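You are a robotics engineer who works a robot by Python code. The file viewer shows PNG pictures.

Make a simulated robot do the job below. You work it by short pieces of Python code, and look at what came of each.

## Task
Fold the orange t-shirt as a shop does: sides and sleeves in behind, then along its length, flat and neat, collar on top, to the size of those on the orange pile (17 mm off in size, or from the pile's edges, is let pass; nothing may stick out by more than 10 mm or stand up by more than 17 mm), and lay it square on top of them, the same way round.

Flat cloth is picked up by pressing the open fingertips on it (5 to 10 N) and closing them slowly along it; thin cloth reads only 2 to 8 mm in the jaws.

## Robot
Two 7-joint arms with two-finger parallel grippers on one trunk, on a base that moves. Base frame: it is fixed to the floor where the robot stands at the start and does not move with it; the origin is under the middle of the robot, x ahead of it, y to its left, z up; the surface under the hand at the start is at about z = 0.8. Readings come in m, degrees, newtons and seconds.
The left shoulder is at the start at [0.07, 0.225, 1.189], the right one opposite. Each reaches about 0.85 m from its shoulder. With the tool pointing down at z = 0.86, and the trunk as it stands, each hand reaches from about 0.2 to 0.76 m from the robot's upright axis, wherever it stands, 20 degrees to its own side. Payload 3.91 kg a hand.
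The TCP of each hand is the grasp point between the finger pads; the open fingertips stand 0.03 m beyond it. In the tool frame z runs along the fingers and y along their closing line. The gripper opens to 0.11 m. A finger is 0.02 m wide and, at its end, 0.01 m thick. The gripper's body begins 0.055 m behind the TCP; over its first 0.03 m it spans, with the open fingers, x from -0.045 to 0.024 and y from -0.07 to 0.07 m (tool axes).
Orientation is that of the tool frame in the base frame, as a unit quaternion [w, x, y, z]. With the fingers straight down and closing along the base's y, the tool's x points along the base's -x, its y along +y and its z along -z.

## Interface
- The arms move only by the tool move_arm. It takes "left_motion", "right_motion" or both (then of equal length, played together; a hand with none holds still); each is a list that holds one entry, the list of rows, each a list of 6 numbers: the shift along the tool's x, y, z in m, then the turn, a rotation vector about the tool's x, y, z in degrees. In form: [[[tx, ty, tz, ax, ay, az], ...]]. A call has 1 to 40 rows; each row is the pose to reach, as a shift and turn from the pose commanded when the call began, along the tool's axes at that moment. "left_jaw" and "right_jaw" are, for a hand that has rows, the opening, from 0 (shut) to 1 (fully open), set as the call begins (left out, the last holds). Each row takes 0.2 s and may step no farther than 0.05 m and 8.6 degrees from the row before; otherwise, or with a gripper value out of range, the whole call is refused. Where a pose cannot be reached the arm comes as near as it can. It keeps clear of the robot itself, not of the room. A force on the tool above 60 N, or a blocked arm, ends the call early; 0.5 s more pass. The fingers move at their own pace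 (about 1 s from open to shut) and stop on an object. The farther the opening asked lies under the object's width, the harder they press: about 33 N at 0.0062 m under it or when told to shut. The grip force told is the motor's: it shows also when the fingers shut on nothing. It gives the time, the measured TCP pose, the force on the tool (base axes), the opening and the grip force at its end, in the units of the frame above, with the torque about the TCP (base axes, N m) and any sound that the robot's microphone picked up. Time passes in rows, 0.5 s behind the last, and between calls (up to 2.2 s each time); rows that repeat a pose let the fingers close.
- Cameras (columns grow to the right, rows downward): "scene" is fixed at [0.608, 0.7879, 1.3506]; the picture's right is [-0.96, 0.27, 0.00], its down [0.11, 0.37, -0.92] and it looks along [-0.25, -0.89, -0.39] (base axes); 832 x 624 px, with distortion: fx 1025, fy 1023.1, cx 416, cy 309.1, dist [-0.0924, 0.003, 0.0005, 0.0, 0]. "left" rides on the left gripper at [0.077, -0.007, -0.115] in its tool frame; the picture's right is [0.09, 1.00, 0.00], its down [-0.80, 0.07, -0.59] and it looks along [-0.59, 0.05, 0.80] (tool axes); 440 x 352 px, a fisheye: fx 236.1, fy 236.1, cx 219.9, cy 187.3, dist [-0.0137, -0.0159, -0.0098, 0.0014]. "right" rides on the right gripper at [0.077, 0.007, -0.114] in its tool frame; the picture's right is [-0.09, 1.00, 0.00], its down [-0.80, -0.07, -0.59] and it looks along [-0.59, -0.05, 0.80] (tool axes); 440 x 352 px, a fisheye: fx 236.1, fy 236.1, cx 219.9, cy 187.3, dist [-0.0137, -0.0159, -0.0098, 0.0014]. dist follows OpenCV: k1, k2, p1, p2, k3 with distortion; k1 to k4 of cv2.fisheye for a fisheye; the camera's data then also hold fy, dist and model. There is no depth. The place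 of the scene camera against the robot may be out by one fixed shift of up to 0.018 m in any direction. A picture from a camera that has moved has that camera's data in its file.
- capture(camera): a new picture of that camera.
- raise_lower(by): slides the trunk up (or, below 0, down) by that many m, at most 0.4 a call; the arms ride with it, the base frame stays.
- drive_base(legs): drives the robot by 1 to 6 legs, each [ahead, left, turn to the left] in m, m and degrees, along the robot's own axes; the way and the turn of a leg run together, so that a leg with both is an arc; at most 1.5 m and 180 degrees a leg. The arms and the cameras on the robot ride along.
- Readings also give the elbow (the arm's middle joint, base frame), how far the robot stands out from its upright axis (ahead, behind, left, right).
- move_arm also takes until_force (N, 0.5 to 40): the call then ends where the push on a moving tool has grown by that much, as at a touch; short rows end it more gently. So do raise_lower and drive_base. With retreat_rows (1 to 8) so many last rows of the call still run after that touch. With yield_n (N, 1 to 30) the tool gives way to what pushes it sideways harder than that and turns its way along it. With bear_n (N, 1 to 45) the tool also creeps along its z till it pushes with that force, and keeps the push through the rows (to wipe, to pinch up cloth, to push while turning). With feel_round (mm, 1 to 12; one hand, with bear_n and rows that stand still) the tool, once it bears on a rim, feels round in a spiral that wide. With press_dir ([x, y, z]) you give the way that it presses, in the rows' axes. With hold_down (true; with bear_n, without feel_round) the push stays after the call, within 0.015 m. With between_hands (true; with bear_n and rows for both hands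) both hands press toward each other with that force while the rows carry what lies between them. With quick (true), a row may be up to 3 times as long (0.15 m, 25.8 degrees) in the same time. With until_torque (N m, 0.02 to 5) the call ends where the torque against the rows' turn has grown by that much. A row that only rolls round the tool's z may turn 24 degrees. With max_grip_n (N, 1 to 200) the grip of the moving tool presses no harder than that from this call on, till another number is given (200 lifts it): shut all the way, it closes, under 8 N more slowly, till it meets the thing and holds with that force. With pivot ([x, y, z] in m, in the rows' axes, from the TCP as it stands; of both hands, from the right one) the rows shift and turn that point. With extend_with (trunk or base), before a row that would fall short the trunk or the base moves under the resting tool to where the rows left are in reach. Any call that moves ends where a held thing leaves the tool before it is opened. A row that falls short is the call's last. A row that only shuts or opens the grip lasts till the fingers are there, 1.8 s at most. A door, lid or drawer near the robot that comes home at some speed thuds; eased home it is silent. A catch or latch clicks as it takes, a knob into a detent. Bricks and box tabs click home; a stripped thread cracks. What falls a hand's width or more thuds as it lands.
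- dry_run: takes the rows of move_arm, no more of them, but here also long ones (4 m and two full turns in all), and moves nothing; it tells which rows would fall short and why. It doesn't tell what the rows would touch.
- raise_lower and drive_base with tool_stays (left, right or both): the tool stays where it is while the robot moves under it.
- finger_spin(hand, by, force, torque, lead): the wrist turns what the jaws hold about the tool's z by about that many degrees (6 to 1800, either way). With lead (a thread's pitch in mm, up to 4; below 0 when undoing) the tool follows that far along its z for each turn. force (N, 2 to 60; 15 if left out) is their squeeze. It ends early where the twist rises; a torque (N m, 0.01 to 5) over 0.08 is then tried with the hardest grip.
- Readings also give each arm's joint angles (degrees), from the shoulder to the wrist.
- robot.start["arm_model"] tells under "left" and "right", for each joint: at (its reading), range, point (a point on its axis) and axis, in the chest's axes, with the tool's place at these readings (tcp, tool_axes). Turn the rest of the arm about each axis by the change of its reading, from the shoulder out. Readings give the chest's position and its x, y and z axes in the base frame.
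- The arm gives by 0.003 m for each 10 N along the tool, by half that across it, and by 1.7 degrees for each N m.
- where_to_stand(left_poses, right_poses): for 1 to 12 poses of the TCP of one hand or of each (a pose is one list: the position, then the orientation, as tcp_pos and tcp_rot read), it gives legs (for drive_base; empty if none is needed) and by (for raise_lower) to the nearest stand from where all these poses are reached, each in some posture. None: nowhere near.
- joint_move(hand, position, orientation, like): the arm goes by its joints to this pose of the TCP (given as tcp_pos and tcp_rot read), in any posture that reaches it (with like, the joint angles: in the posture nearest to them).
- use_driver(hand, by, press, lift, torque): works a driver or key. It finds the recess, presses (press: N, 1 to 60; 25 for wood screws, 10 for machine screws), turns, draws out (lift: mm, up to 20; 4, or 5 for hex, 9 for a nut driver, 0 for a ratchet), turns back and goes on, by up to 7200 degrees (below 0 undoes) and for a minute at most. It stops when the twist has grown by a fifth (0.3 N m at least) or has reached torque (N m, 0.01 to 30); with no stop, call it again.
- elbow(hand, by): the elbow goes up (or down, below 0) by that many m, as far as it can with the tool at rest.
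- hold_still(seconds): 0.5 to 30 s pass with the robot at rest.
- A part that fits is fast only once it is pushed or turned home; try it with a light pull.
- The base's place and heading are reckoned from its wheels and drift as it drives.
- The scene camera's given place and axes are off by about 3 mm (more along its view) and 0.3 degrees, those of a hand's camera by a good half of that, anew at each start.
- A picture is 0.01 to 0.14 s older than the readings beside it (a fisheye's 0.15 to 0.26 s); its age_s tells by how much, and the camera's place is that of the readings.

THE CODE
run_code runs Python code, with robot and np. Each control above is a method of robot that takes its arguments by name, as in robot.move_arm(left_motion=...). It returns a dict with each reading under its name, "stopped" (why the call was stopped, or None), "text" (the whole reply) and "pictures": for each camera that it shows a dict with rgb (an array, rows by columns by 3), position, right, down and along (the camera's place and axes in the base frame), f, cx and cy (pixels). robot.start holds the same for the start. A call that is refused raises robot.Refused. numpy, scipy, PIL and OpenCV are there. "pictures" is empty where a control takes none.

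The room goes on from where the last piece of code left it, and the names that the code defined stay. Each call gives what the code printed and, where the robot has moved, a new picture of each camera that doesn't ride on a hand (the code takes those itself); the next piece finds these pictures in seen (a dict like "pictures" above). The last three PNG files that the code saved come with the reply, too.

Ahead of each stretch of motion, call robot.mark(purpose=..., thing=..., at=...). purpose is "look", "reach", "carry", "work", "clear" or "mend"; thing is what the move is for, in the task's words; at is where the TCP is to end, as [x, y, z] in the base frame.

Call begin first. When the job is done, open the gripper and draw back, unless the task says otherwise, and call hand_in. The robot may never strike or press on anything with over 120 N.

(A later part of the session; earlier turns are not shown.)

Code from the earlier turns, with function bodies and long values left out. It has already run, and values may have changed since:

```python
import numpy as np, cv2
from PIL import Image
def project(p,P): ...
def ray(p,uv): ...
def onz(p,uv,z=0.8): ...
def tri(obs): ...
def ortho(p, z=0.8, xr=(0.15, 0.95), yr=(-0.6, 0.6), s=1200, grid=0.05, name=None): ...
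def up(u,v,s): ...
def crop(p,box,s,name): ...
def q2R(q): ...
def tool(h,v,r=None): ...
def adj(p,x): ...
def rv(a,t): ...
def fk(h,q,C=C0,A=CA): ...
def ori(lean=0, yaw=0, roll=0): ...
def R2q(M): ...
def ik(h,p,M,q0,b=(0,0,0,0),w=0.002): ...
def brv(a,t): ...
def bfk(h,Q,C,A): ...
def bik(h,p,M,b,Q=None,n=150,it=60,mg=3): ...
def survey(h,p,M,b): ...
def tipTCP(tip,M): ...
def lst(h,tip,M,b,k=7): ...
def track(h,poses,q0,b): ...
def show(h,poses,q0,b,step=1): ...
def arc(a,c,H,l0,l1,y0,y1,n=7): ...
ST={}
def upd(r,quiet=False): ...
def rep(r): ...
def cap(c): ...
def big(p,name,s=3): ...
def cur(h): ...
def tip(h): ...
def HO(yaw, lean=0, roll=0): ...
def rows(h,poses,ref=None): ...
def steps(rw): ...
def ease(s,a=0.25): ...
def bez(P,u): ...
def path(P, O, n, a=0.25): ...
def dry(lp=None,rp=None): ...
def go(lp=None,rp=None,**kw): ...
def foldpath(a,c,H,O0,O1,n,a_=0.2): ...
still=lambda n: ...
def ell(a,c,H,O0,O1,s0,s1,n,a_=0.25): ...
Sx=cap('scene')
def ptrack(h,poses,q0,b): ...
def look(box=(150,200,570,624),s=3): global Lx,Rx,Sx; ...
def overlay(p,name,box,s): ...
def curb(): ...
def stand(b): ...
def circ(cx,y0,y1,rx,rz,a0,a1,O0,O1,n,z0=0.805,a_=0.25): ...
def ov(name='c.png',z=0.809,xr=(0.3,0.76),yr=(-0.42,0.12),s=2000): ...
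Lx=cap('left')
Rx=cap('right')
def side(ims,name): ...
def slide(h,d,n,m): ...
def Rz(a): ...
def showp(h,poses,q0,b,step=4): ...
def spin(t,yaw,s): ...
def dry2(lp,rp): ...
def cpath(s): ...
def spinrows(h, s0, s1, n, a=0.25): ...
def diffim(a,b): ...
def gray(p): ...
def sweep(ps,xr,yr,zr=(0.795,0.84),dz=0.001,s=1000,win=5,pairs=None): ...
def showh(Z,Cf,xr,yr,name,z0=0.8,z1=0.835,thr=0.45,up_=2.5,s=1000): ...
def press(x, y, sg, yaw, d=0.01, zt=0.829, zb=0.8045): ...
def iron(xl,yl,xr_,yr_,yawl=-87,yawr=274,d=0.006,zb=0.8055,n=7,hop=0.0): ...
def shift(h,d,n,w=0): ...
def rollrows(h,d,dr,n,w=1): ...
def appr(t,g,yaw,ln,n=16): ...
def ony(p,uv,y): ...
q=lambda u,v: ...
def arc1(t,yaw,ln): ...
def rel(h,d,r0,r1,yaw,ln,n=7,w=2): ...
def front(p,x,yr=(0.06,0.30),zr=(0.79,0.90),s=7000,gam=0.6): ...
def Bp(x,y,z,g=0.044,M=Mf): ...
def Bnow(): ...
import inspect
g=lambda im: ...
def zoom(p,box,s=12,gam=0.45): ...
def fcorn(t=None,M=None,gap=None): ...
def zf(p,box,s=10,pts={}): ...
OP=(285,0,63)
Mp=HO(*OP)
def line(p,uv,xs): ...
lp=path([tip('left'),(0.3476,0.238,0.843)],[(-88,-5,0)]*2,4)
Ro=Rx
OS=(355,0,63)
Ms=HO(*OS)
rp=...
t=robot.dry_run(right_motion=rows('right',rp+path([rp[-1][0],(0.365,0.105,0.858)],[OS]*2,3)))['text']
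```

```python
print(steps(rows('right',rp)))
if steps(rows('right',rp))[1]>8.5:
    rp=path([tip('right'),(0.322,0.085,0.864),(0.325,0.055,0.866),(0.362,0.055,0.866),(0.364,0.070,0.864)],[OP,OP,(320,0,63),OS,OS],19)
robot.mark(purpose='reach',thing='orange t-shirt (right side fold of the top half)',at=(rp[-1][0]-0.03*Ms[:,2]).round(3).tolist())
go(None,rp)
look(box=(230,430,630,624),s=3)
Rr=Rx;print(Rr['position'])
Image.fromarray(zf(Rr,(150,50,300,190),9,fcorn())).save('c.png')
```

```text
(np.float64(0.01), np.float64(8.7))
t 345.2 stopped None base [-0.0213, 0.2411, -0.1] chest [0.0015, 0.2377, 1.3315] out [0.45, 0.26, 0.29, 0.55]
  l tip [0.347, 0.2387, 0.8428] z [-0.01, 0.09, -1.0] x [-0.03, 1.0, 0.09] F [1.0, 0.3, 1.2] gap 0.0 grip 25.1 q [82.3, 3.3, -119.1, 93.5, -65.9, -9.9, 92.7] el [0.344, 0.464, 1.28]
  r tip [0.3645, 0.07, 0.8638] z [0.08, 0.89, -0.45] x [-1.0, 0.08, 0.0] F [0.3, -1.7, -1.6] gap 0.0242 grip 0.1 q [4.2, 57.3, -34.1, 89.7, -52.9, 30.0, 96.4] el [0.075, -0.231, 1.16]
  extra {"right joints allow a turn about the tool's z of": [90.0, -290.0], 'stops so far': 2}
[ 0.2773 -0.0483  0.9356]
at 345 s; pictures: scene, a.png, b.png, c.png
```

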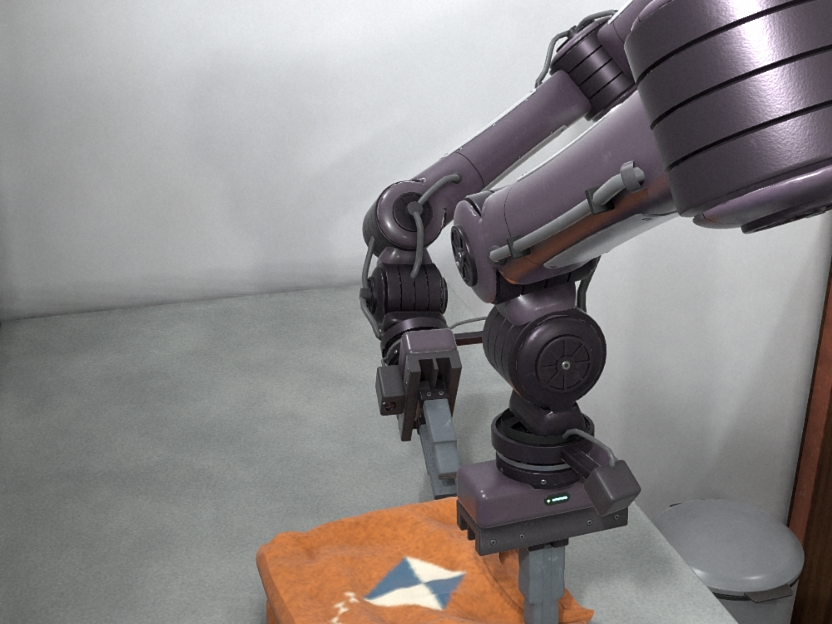

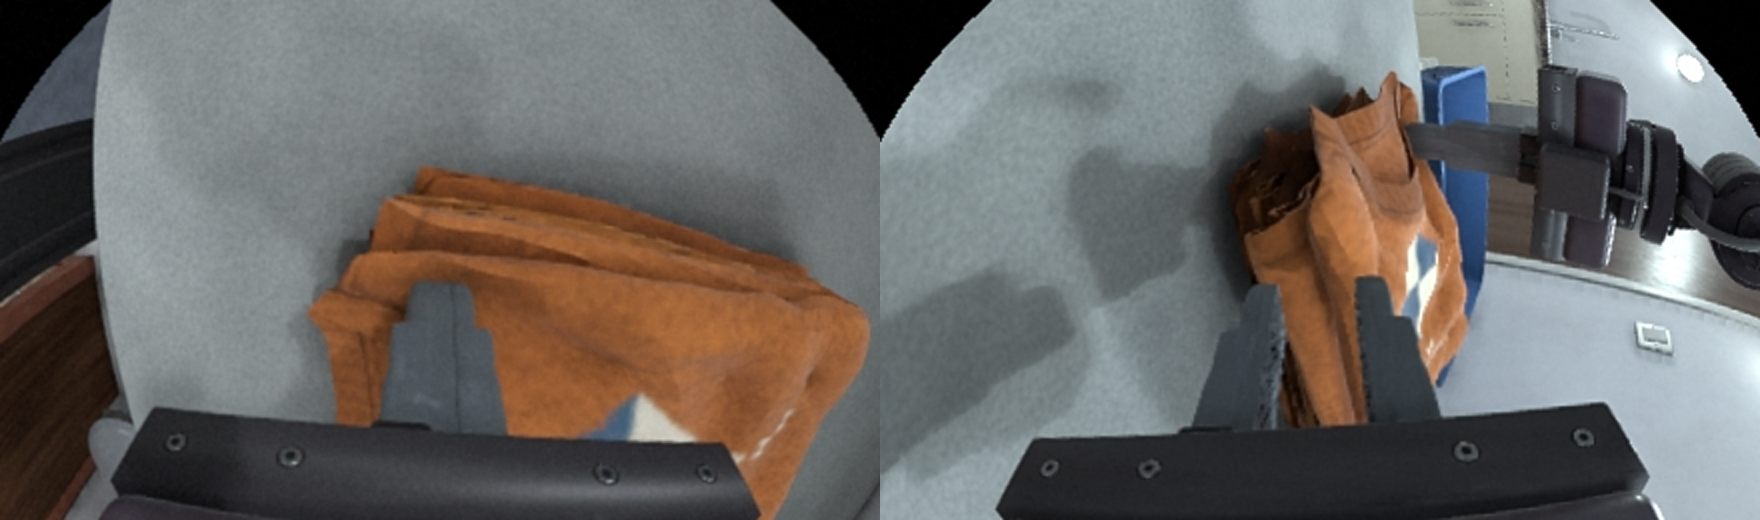

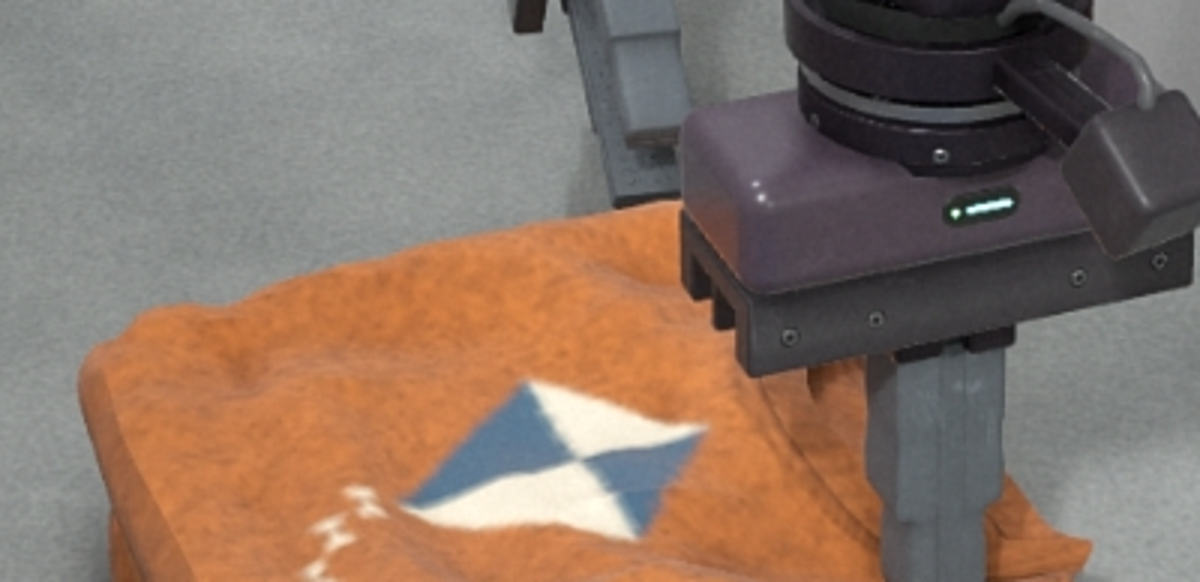

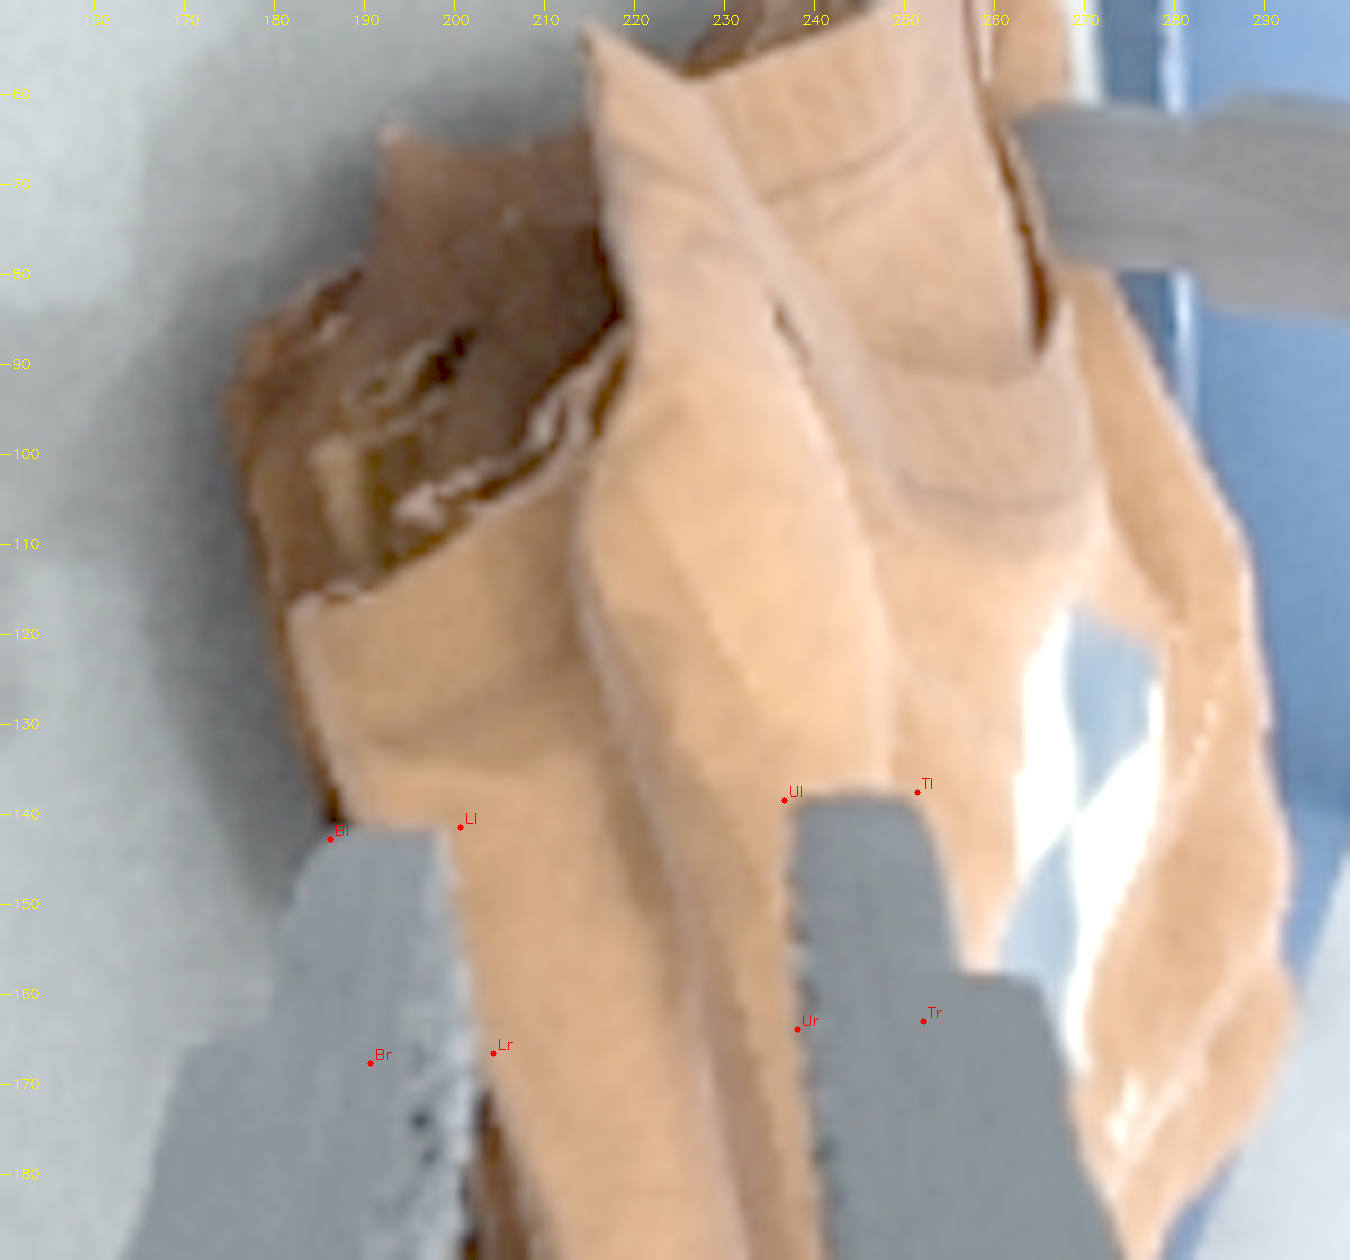

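```python
import inspect
print(tip('right'), tip('left'))
look((200,150,700,450),2)
```

```text
[0.36445178 0.07003265 0.86377533] [0.34700303 0.23872276 0.84281634]
at 345 s; pictures: a.png, b.png
```

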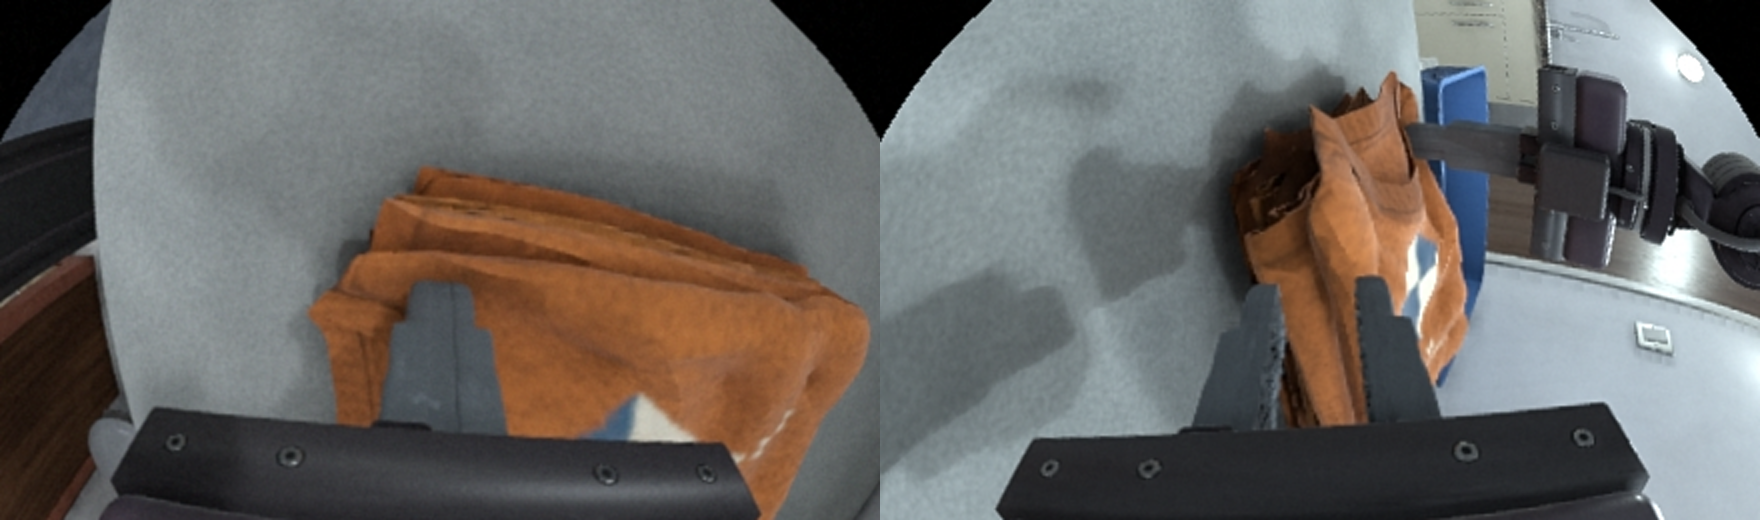

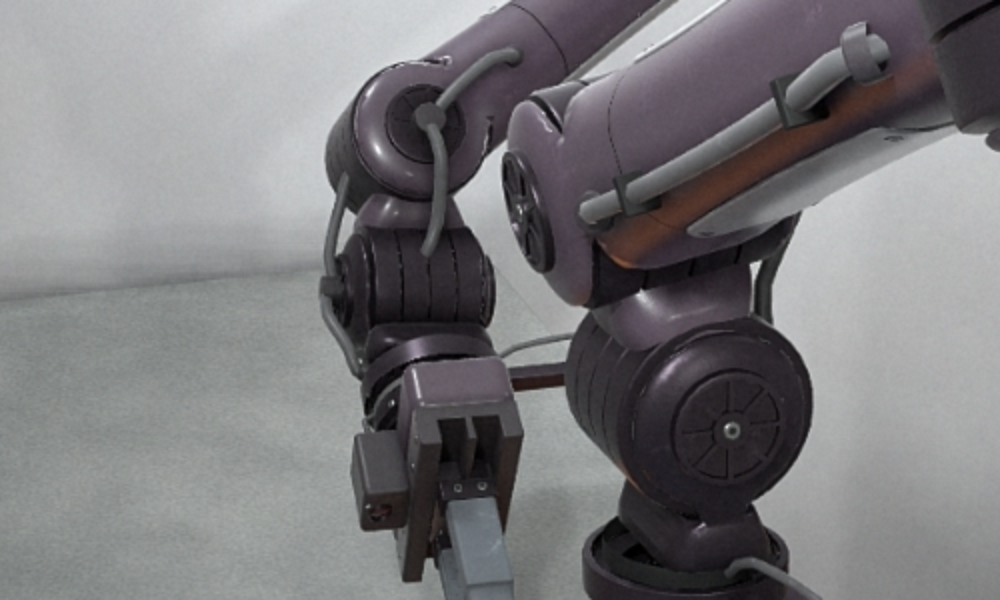

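```python
t=tip('right');M=cur('right')[1]
print(M.round(3), ST['right_finger_gap'], Rx['position'])
fc=fcorn()
for k,v in fc.items(): print(k,v.round(4))
Image.fromarray(zf(Rx,(160,30,310,220),6,fc)).save('c.png')
Image.fromarray(zoom(Sx,(250,380,650,624),3)).save('d.png')
```

```text
[[-0.996  0.038  0.075]
 [ 0.084  0.453  0.888]
 [ 0.     0.891 -0.454]] 0.0242 [ 0.2773 -0.0483  0.9356]
Bl [0.3536 0.0609 0.8441]
Br [0.3736 0.0592 0.8441]
Ll [0.354  0.0654 0.853 ]
Lr [0.374  0.0637 0.853 ]
Ul [0.355  0.0764 0.8746]
Ur [0.3749 0.0747 0.8746]
Tl [0.3553 0.0809 0.8835]
Tr [0.3753 0.0792 0.8835]
at 345 s; pictures: c.png, d.png
```

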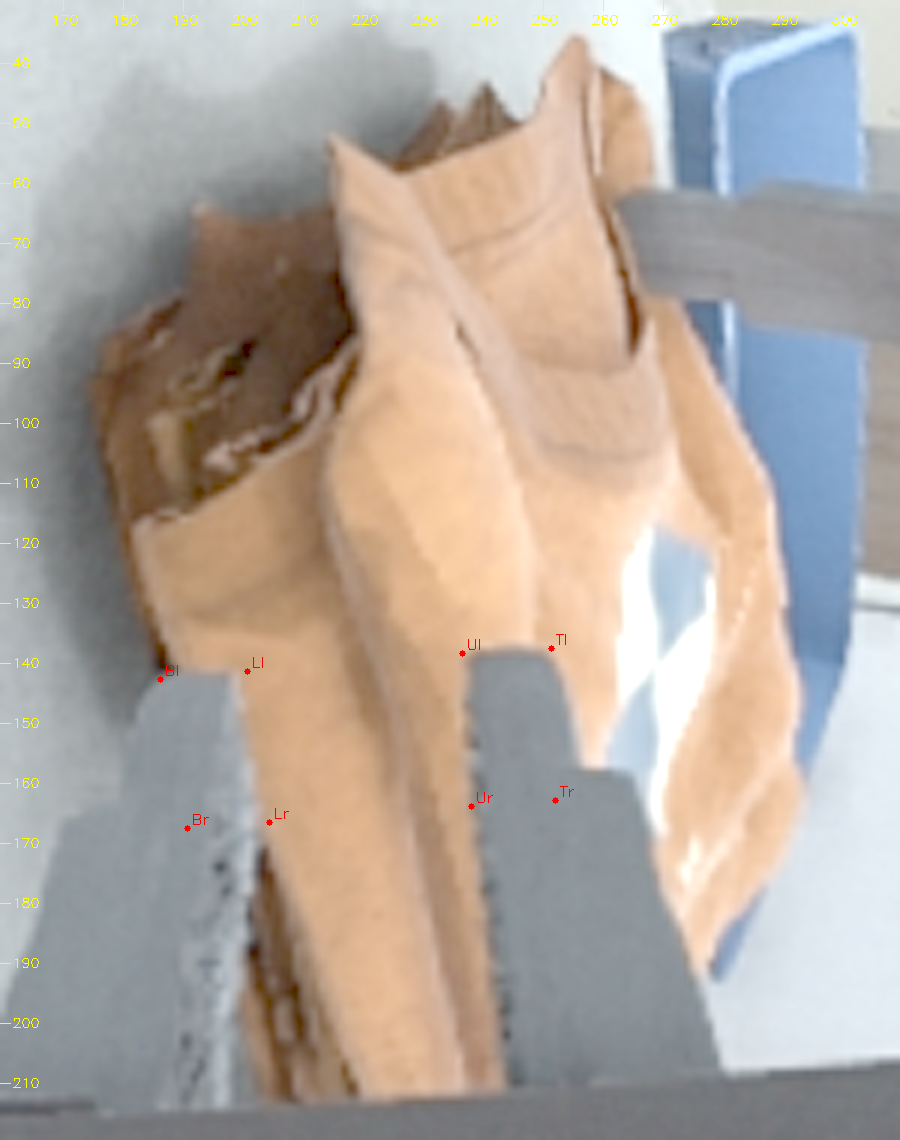

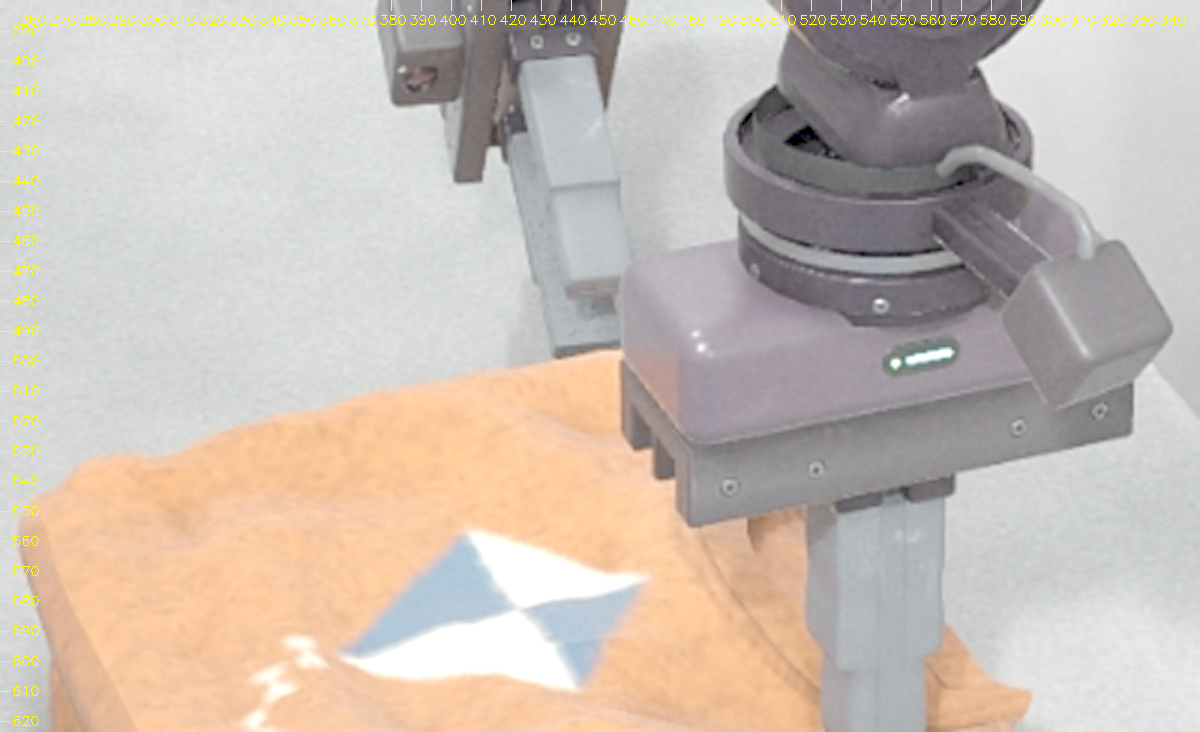

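```python
def liney(p,uv,ys):
    d=ray(p,[uv])[0];return [(p['position']+d*(y-p['position'][1])/d[1]).round(4).tolist() for y in ys]
for uv in [(213.5,110),(215,122),(218,135),(221,145),(224,156),(226,170),(229,185),(233,200)]:
    print('under',uv,liney(Rx,uv,[0.088,0.094,0.10]))
for uv in [(222,125),(226,140),(229,152),(232,165)]:
    print('apex',uv,liney(Rx,uv,[0.088,0.094]))
for uv in [(247,110),(248,130)]:
    print('crest',uv,liney(Rx,uv,[0.10,0.11,0.12]))
for uv in [(182,118),(187,140),(203,175),(212,200)]:
    print('lobe',uv,liney(Rx,uv,[0.085,0.09,0.095]))
```

```text
under (213.5, 110) [[0.3405, 0.088, 0.853], [0.3433, 0.094, 0.8494], [0.3461, 0.1, 0.8458]]
under (215, 122) [[0.3503, 0.088, 0.8527], [0.3535, 0.094, 0.8491], [0.3567, 0.1, 0.8454]]
under (218, 135) [[0.3613, 0.088, 0.8536], [0.365, 0.094, 0.8499], [0.3687, 0.1, 0.8463]]
under (221, 145) [[0.37, 0.088, 0.8549], [0.3741, 0.094, 0.8513], [0.3782, 0.1, 0.8478]]
under (224, 156) [[0.3801, 0.088, 0.8561], [0.3846, 0.094, 0.8526], [0.3892, 0.1, 0.8491]]
under (226, 170) [[0.3941, 0.088, 0.8561], [0.3993, 0.094, 0.8526], [0.4044, 0.1, 0.8491]]
under (229, 185) [[0.4104, 0.088, 0.857], [0.4162, 0.094, 0.8536], [0.4221, 0.1, 0.8501]]
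under (233, 200) [[0.428, 0.088, 0.8591], [0.4347, 0.094, 0.8557], [0.4413, 0.1, 0.8524]]
apex (222, 125) [[0.3523, 0.088, 0.8582], [0.3556, 0.094, 0.8548]]
apex (226, 140) [[0.3648, 0.088, 0.8598], [0.3687, 0.094, 0.8565]]
apex (229, 152) [[0.3754, 0.088, 0.8611], [0.3798, 0.094, 0.8578]]
apex (232, 165) [[0.3877, 0.088, 0.8623], [0.3926, 0.094, 0.8591]]
crest (247, 110) [[0.344, 0.1, 0.8738], [0.3484, 0.11, 0.8696], [0.3529, 0.12, 0.8654]]
crest (248, 130) [[0.3607, 0.1, 0.8733], [0.3663, 0.11, 0.8691], [0.3719, 0.12, 0.8649]]
lobe (182, 118) [[0.3474, 0.085, 0.8255], [0.3501, 0.09, 0.8213], [0.3527, 0.095, 0.8172]]
lobe (187, 140) [[0.3676, 0.085, 0.8254], [0.371, 0.09, 0.8213], [0.3744, 0.095, 0.8171]]
lobe (203, 175) [[0.4024, 0.085, 0.8339], [0.4071, 0.09, 0.8301], [0.4118, 0.095, 0.8262]]
lobe (212, 200) [[0.432, 0.085, 0.8379], [0.4378, 0.09, 0.8343], [0.4436, 0.095, 0.8306]]
at 345 s; pictures: none, as the robot has not moved
```

```python
t=tip('right')
E=np.array([0.367,0.1025,0.8595])
robot.mark(purpose='reach',thing='right fold of the top half of the orange t-shirt',at=(E-0.03*Ms[:,2]).tolist())
rp=path([t,np.array([0.3648,0.076,0.872]),np.array([0.366,0.088,0.8668]),E],[OS,OS],8)
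r=go(None,rp,right_jaw=0.032/0.11)
print(r['stopped'],tip('right'),ST['right_finger_gap'],ST['right_contact_force'],ST['left_contact_force'])
look((250,380,650,624),3)
Image.fromarray(zf(Rx,(160,30,310,220),6,fcorn())).save('c.png')
```

```text
t 347.2 stopped None base [-0.0213, 0.2411, -0.1] chest [0.0015, 0.2379, 1.3315] out [0.45, 0.26, 0.29, 0.54]
  l tip [0.347, 0.2388, 0.8428] z [-0.01, 0.09, -1.0] x [-0.03, 1.0, 0.09] F [1.0, 0.3, 1.2] gap 0.0 grip 25.3 q [82.3, 3.3, -119.1, 93.5, -65.9, -9.8, 92.7] el [0.344, 0.464, 1.28]
  r tip [0.3671, 0.1029, 0.8598] z [0.08, 0.89, -0.45] x [-1.0, 0.09, 0.0] F [0.7, -2.4, -0.8] gap 0.0322 grip 0.1 q [4.5, 53.7, -34.8, 91.1, -51.4, 25.6, 98.0] el [0.077, -0.22, 1.145]
  extra {"right joints allow a turn about the tool's z of": [90.0, -300.0], 'stops so far': 2}
None [0.36712731 0.10291568 0.85977232] 0.0322 [0.7, -2.4, -0.8] [1.0, 0.3, 1.2]
at 347 s; pictures: scene, a.png, b.png, c.png
```

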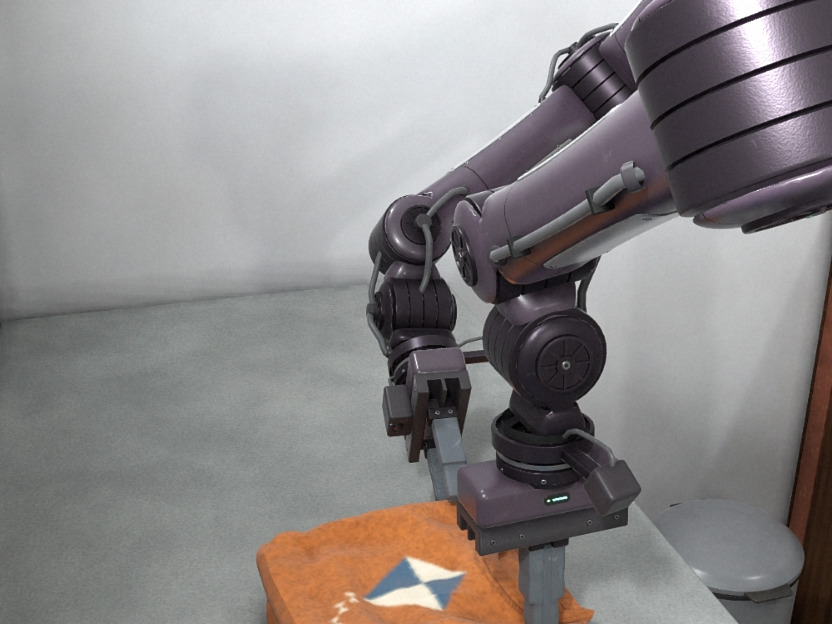

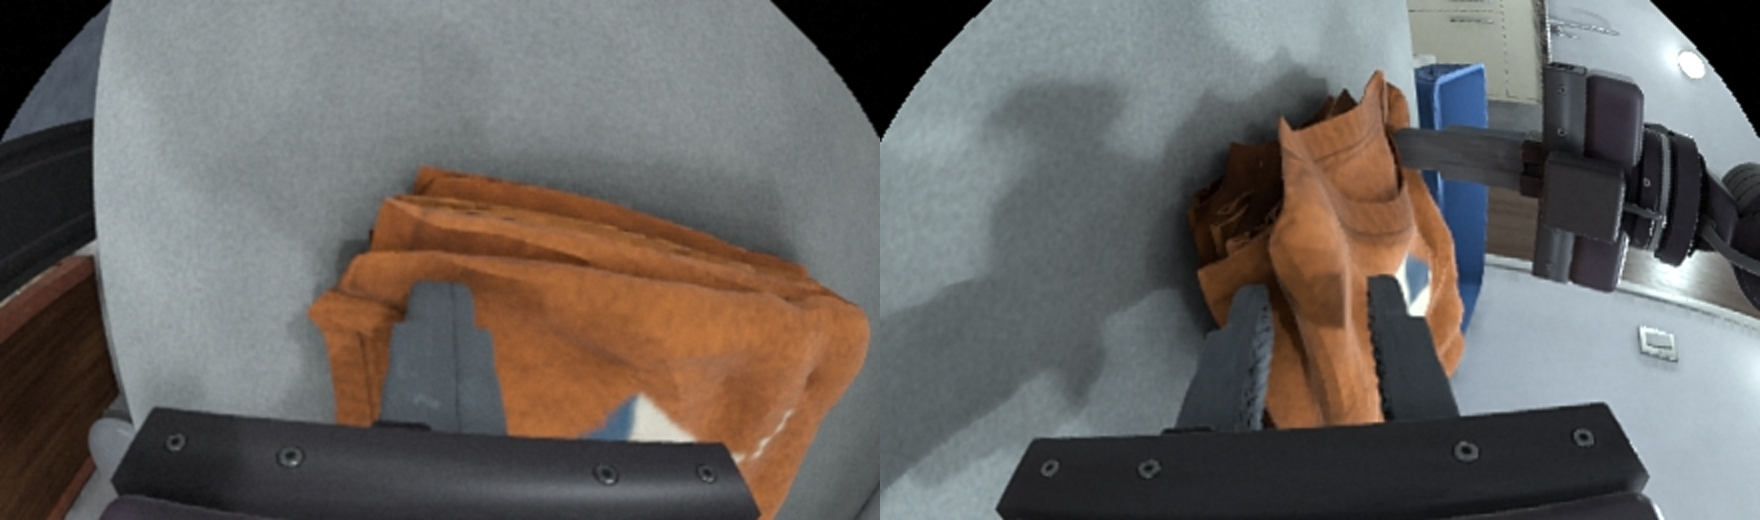

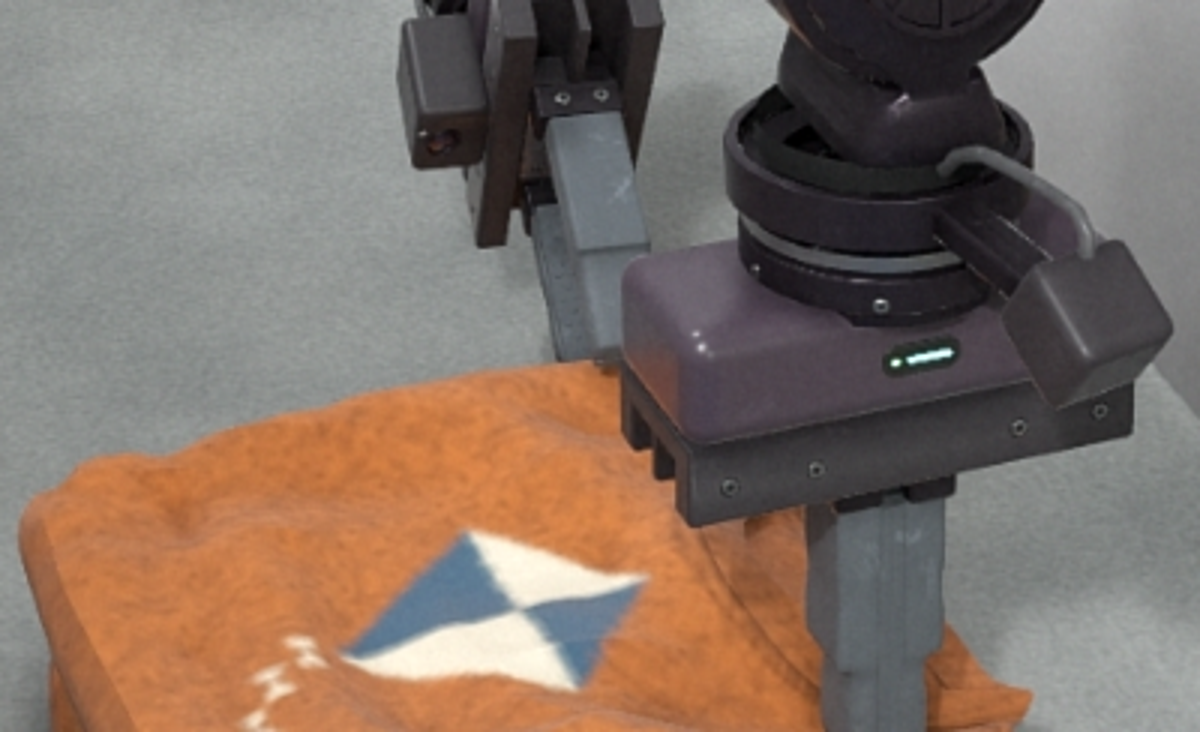

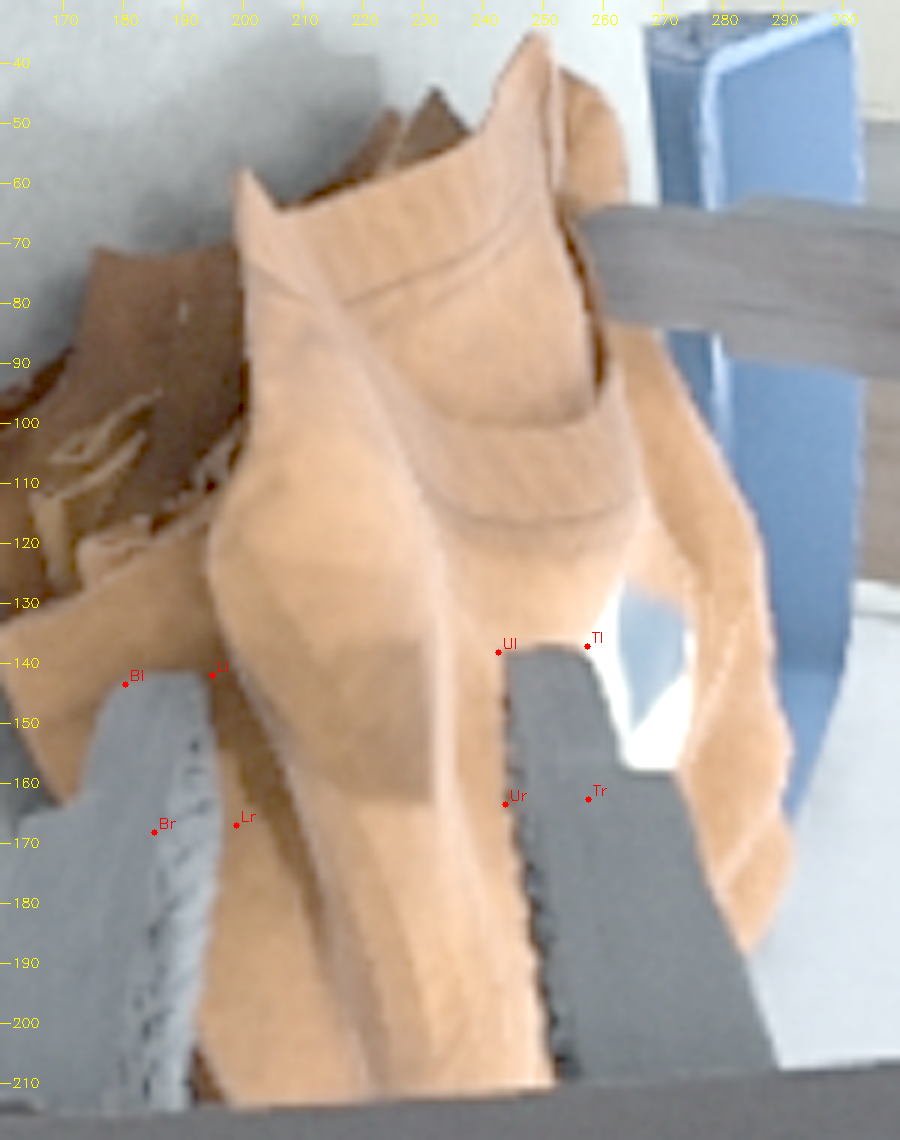

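```python
t=tip('right');tl=tip('left')
E=np.array([0.3675,0.107,0.859])
robot.mark(purpose='work',thing='right fold of the top half of the orange t-shirt',at=(E-0.03*Ms[:,2]).tolist())
OL=(-88,-5,0)
rp=path([t,E],[OS,OS],4)+[(E,Ms)]*2
El=tl+np.array([0,0,-0.002])
lp=path([tl,El],[OL,OL],4)+[(El,HO(*OL))]*2
r=go(lp,rp,right_jaw=0.008/0.11)
look((250,380,650,624),3)
Image.fromarray(zf(Rx,(160,30,310,220),6,fcorn())).save('c.png')
```

```text
t 348.6 stopped None base [-0.0213, 0.2411, -0.1] chest [0.0014, 0.2379, 1.3315] out [0.45, 0.26, 0.29, 0.54]
  l tip [0.3476, 0.2387, 0.841] z [0.0, 0.08, -1.0] x [-0.03, 1.0, 0.08] F [0.4, -0.6, 1.6] gap 0.0 grip 24.7 q [82.2, 3.3, -119.3, 93.6, -65.6, -10.5, 92.8] el [0.3439, 0.464, 1.279]
  r tip [0.3674, 0.1068, 0.8584] z [0.08, 0.89, -0.45] x [-1.0, 0.09, 0.0] F [-0.8, -2.9, -0.7] gap 0.0067 grip 0.1 q [5.1, 53.1, -35.3, 90.7, -51.7, 25.4, 97.6] el [0.079, -0.218, 1.143]
  extra {'left_mean force': [0.4, -0.62, 1.62], 'right_mean force': [-0.63, -3.08, -0.91], "left joints allow a turn about the tool's z of": [280.0, -90.0], "right joints allow a turn about the tool's z of": [90.0, -310.0], 'stops so far': 2}
at 349 s; pictures: scene, a.png, b.png, c.png
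```

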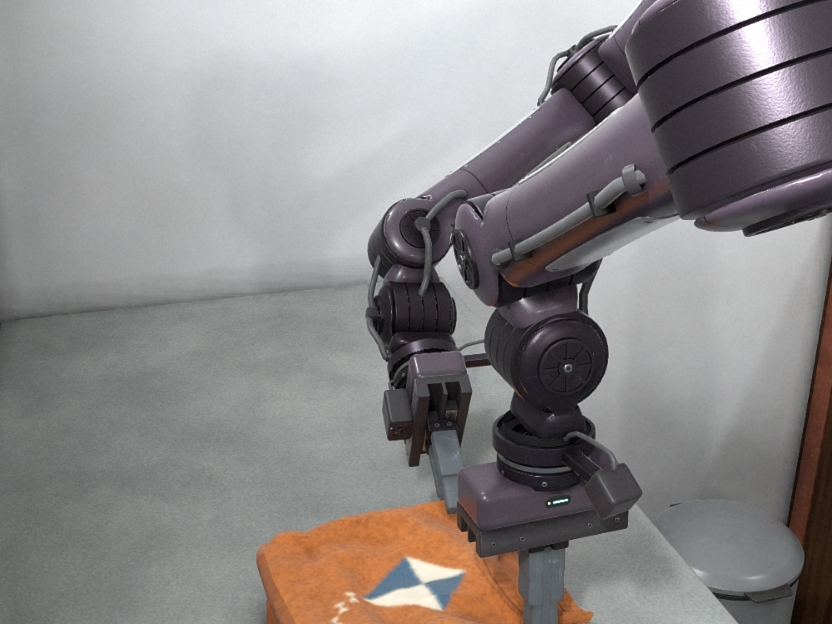

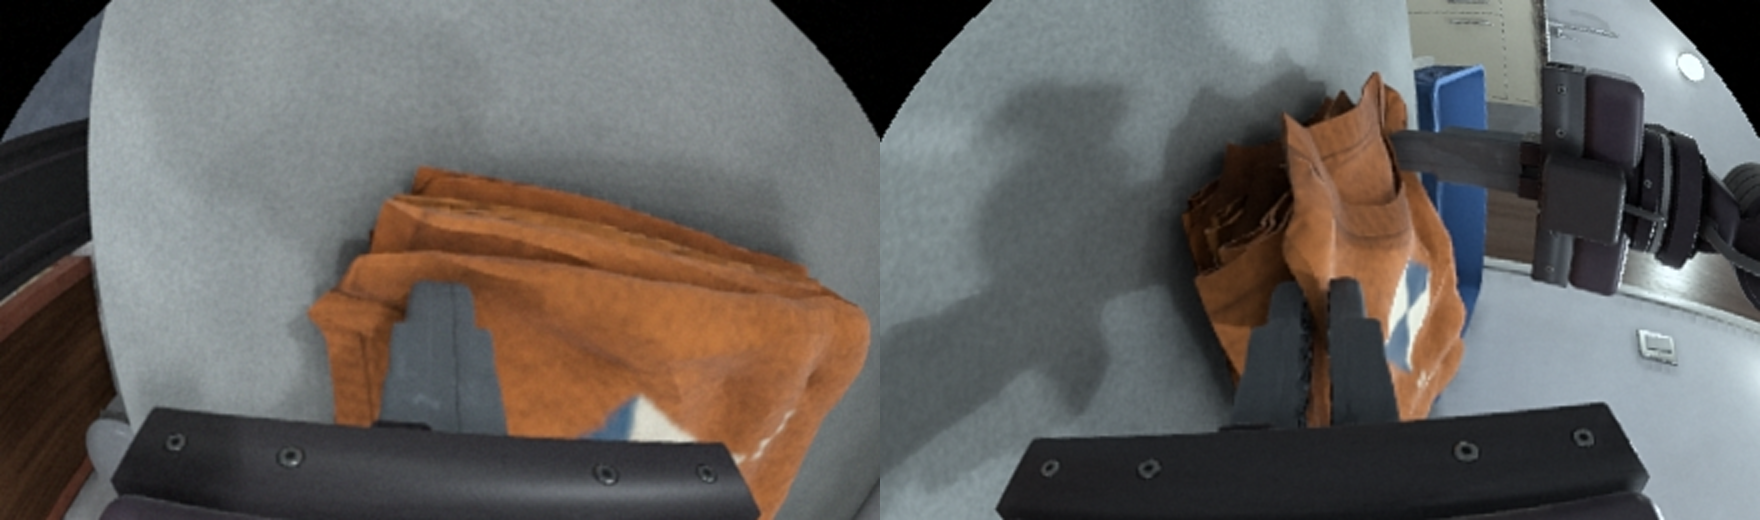

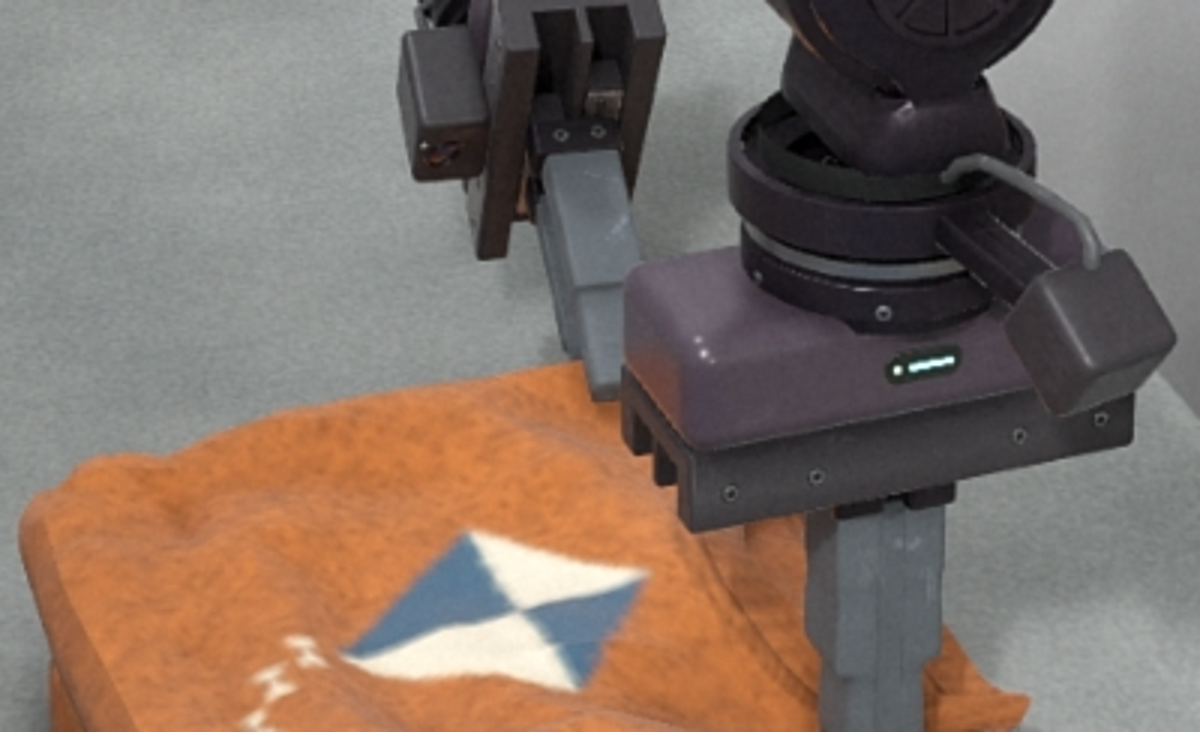

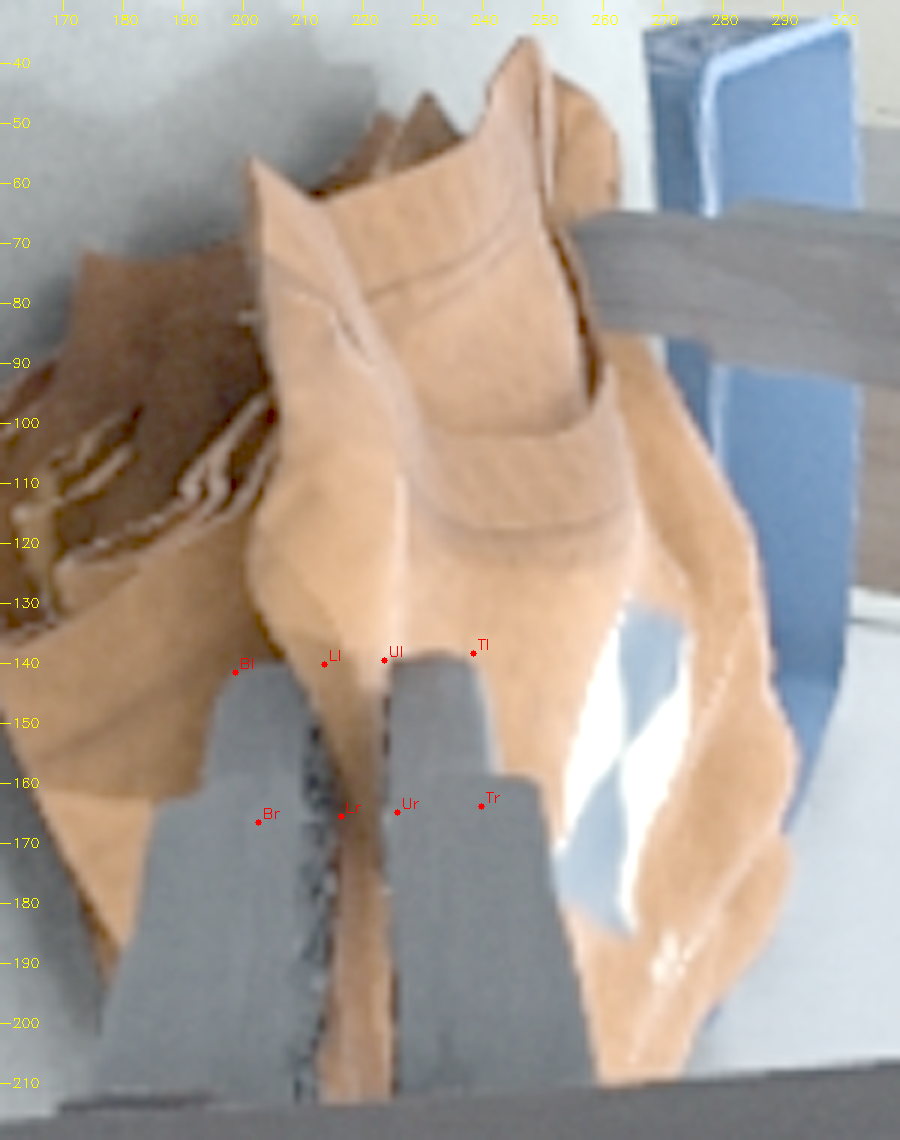

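```python
Lp0,Rp0,Sp0=Lx,Rx,Sx
t=tip('right')
E=np.array([0.3675,0.093,0.860])
robot.mark(purpose='work',thing='right fold of the top half of the orange t-shirt',at=(E-0.03*Ms[:,2]).tolist())
rp=path([t,E],[OS,OS],5)
r=go(None,rp)
look((250,380,650,624),3)
Image.fromarray(zf(Rx,(160,30,310,220),6,fcorn())).save('c.png')
```

```text
t 350.1 stopped None base [-0.0213, 0.2411, -0.1] chest [0.0015, 0.2379, 1.3315] out [0.45, 0.26, 0.29, 0.54]
  l tip [0.3476, 0.2385, 0.841] z [0.0, 0.08, -1.0] x [-0.03, 1.0, 0.08] F [0.3, -1.2, 1.7] gap 0.0 grip 24.8 q [82.2, 3.3, -119.2, 93.6, -65.6, -10.5, 92.7] el [0.3439, 0.464, 1.279]
  r tip [0.3676, 0.0935, 0.8602] z [0.08, 0.89, -0.46] x [-1.0, 0.08, -0.0] F [-0.5, -0.2, -2.3] gap 0.0067 grip 0.4 q [4.8, 54.6, -34.7, 90.6, -52.2, 26.5, 97.1] el [0.078, -0.223, 1.149]
  extra {"right joints allow a turn about the tool's z of": [90.0, -310.0], 'stops so far': 2}
at 351 s; pictures: scene, a.png, b.png, c.png
```

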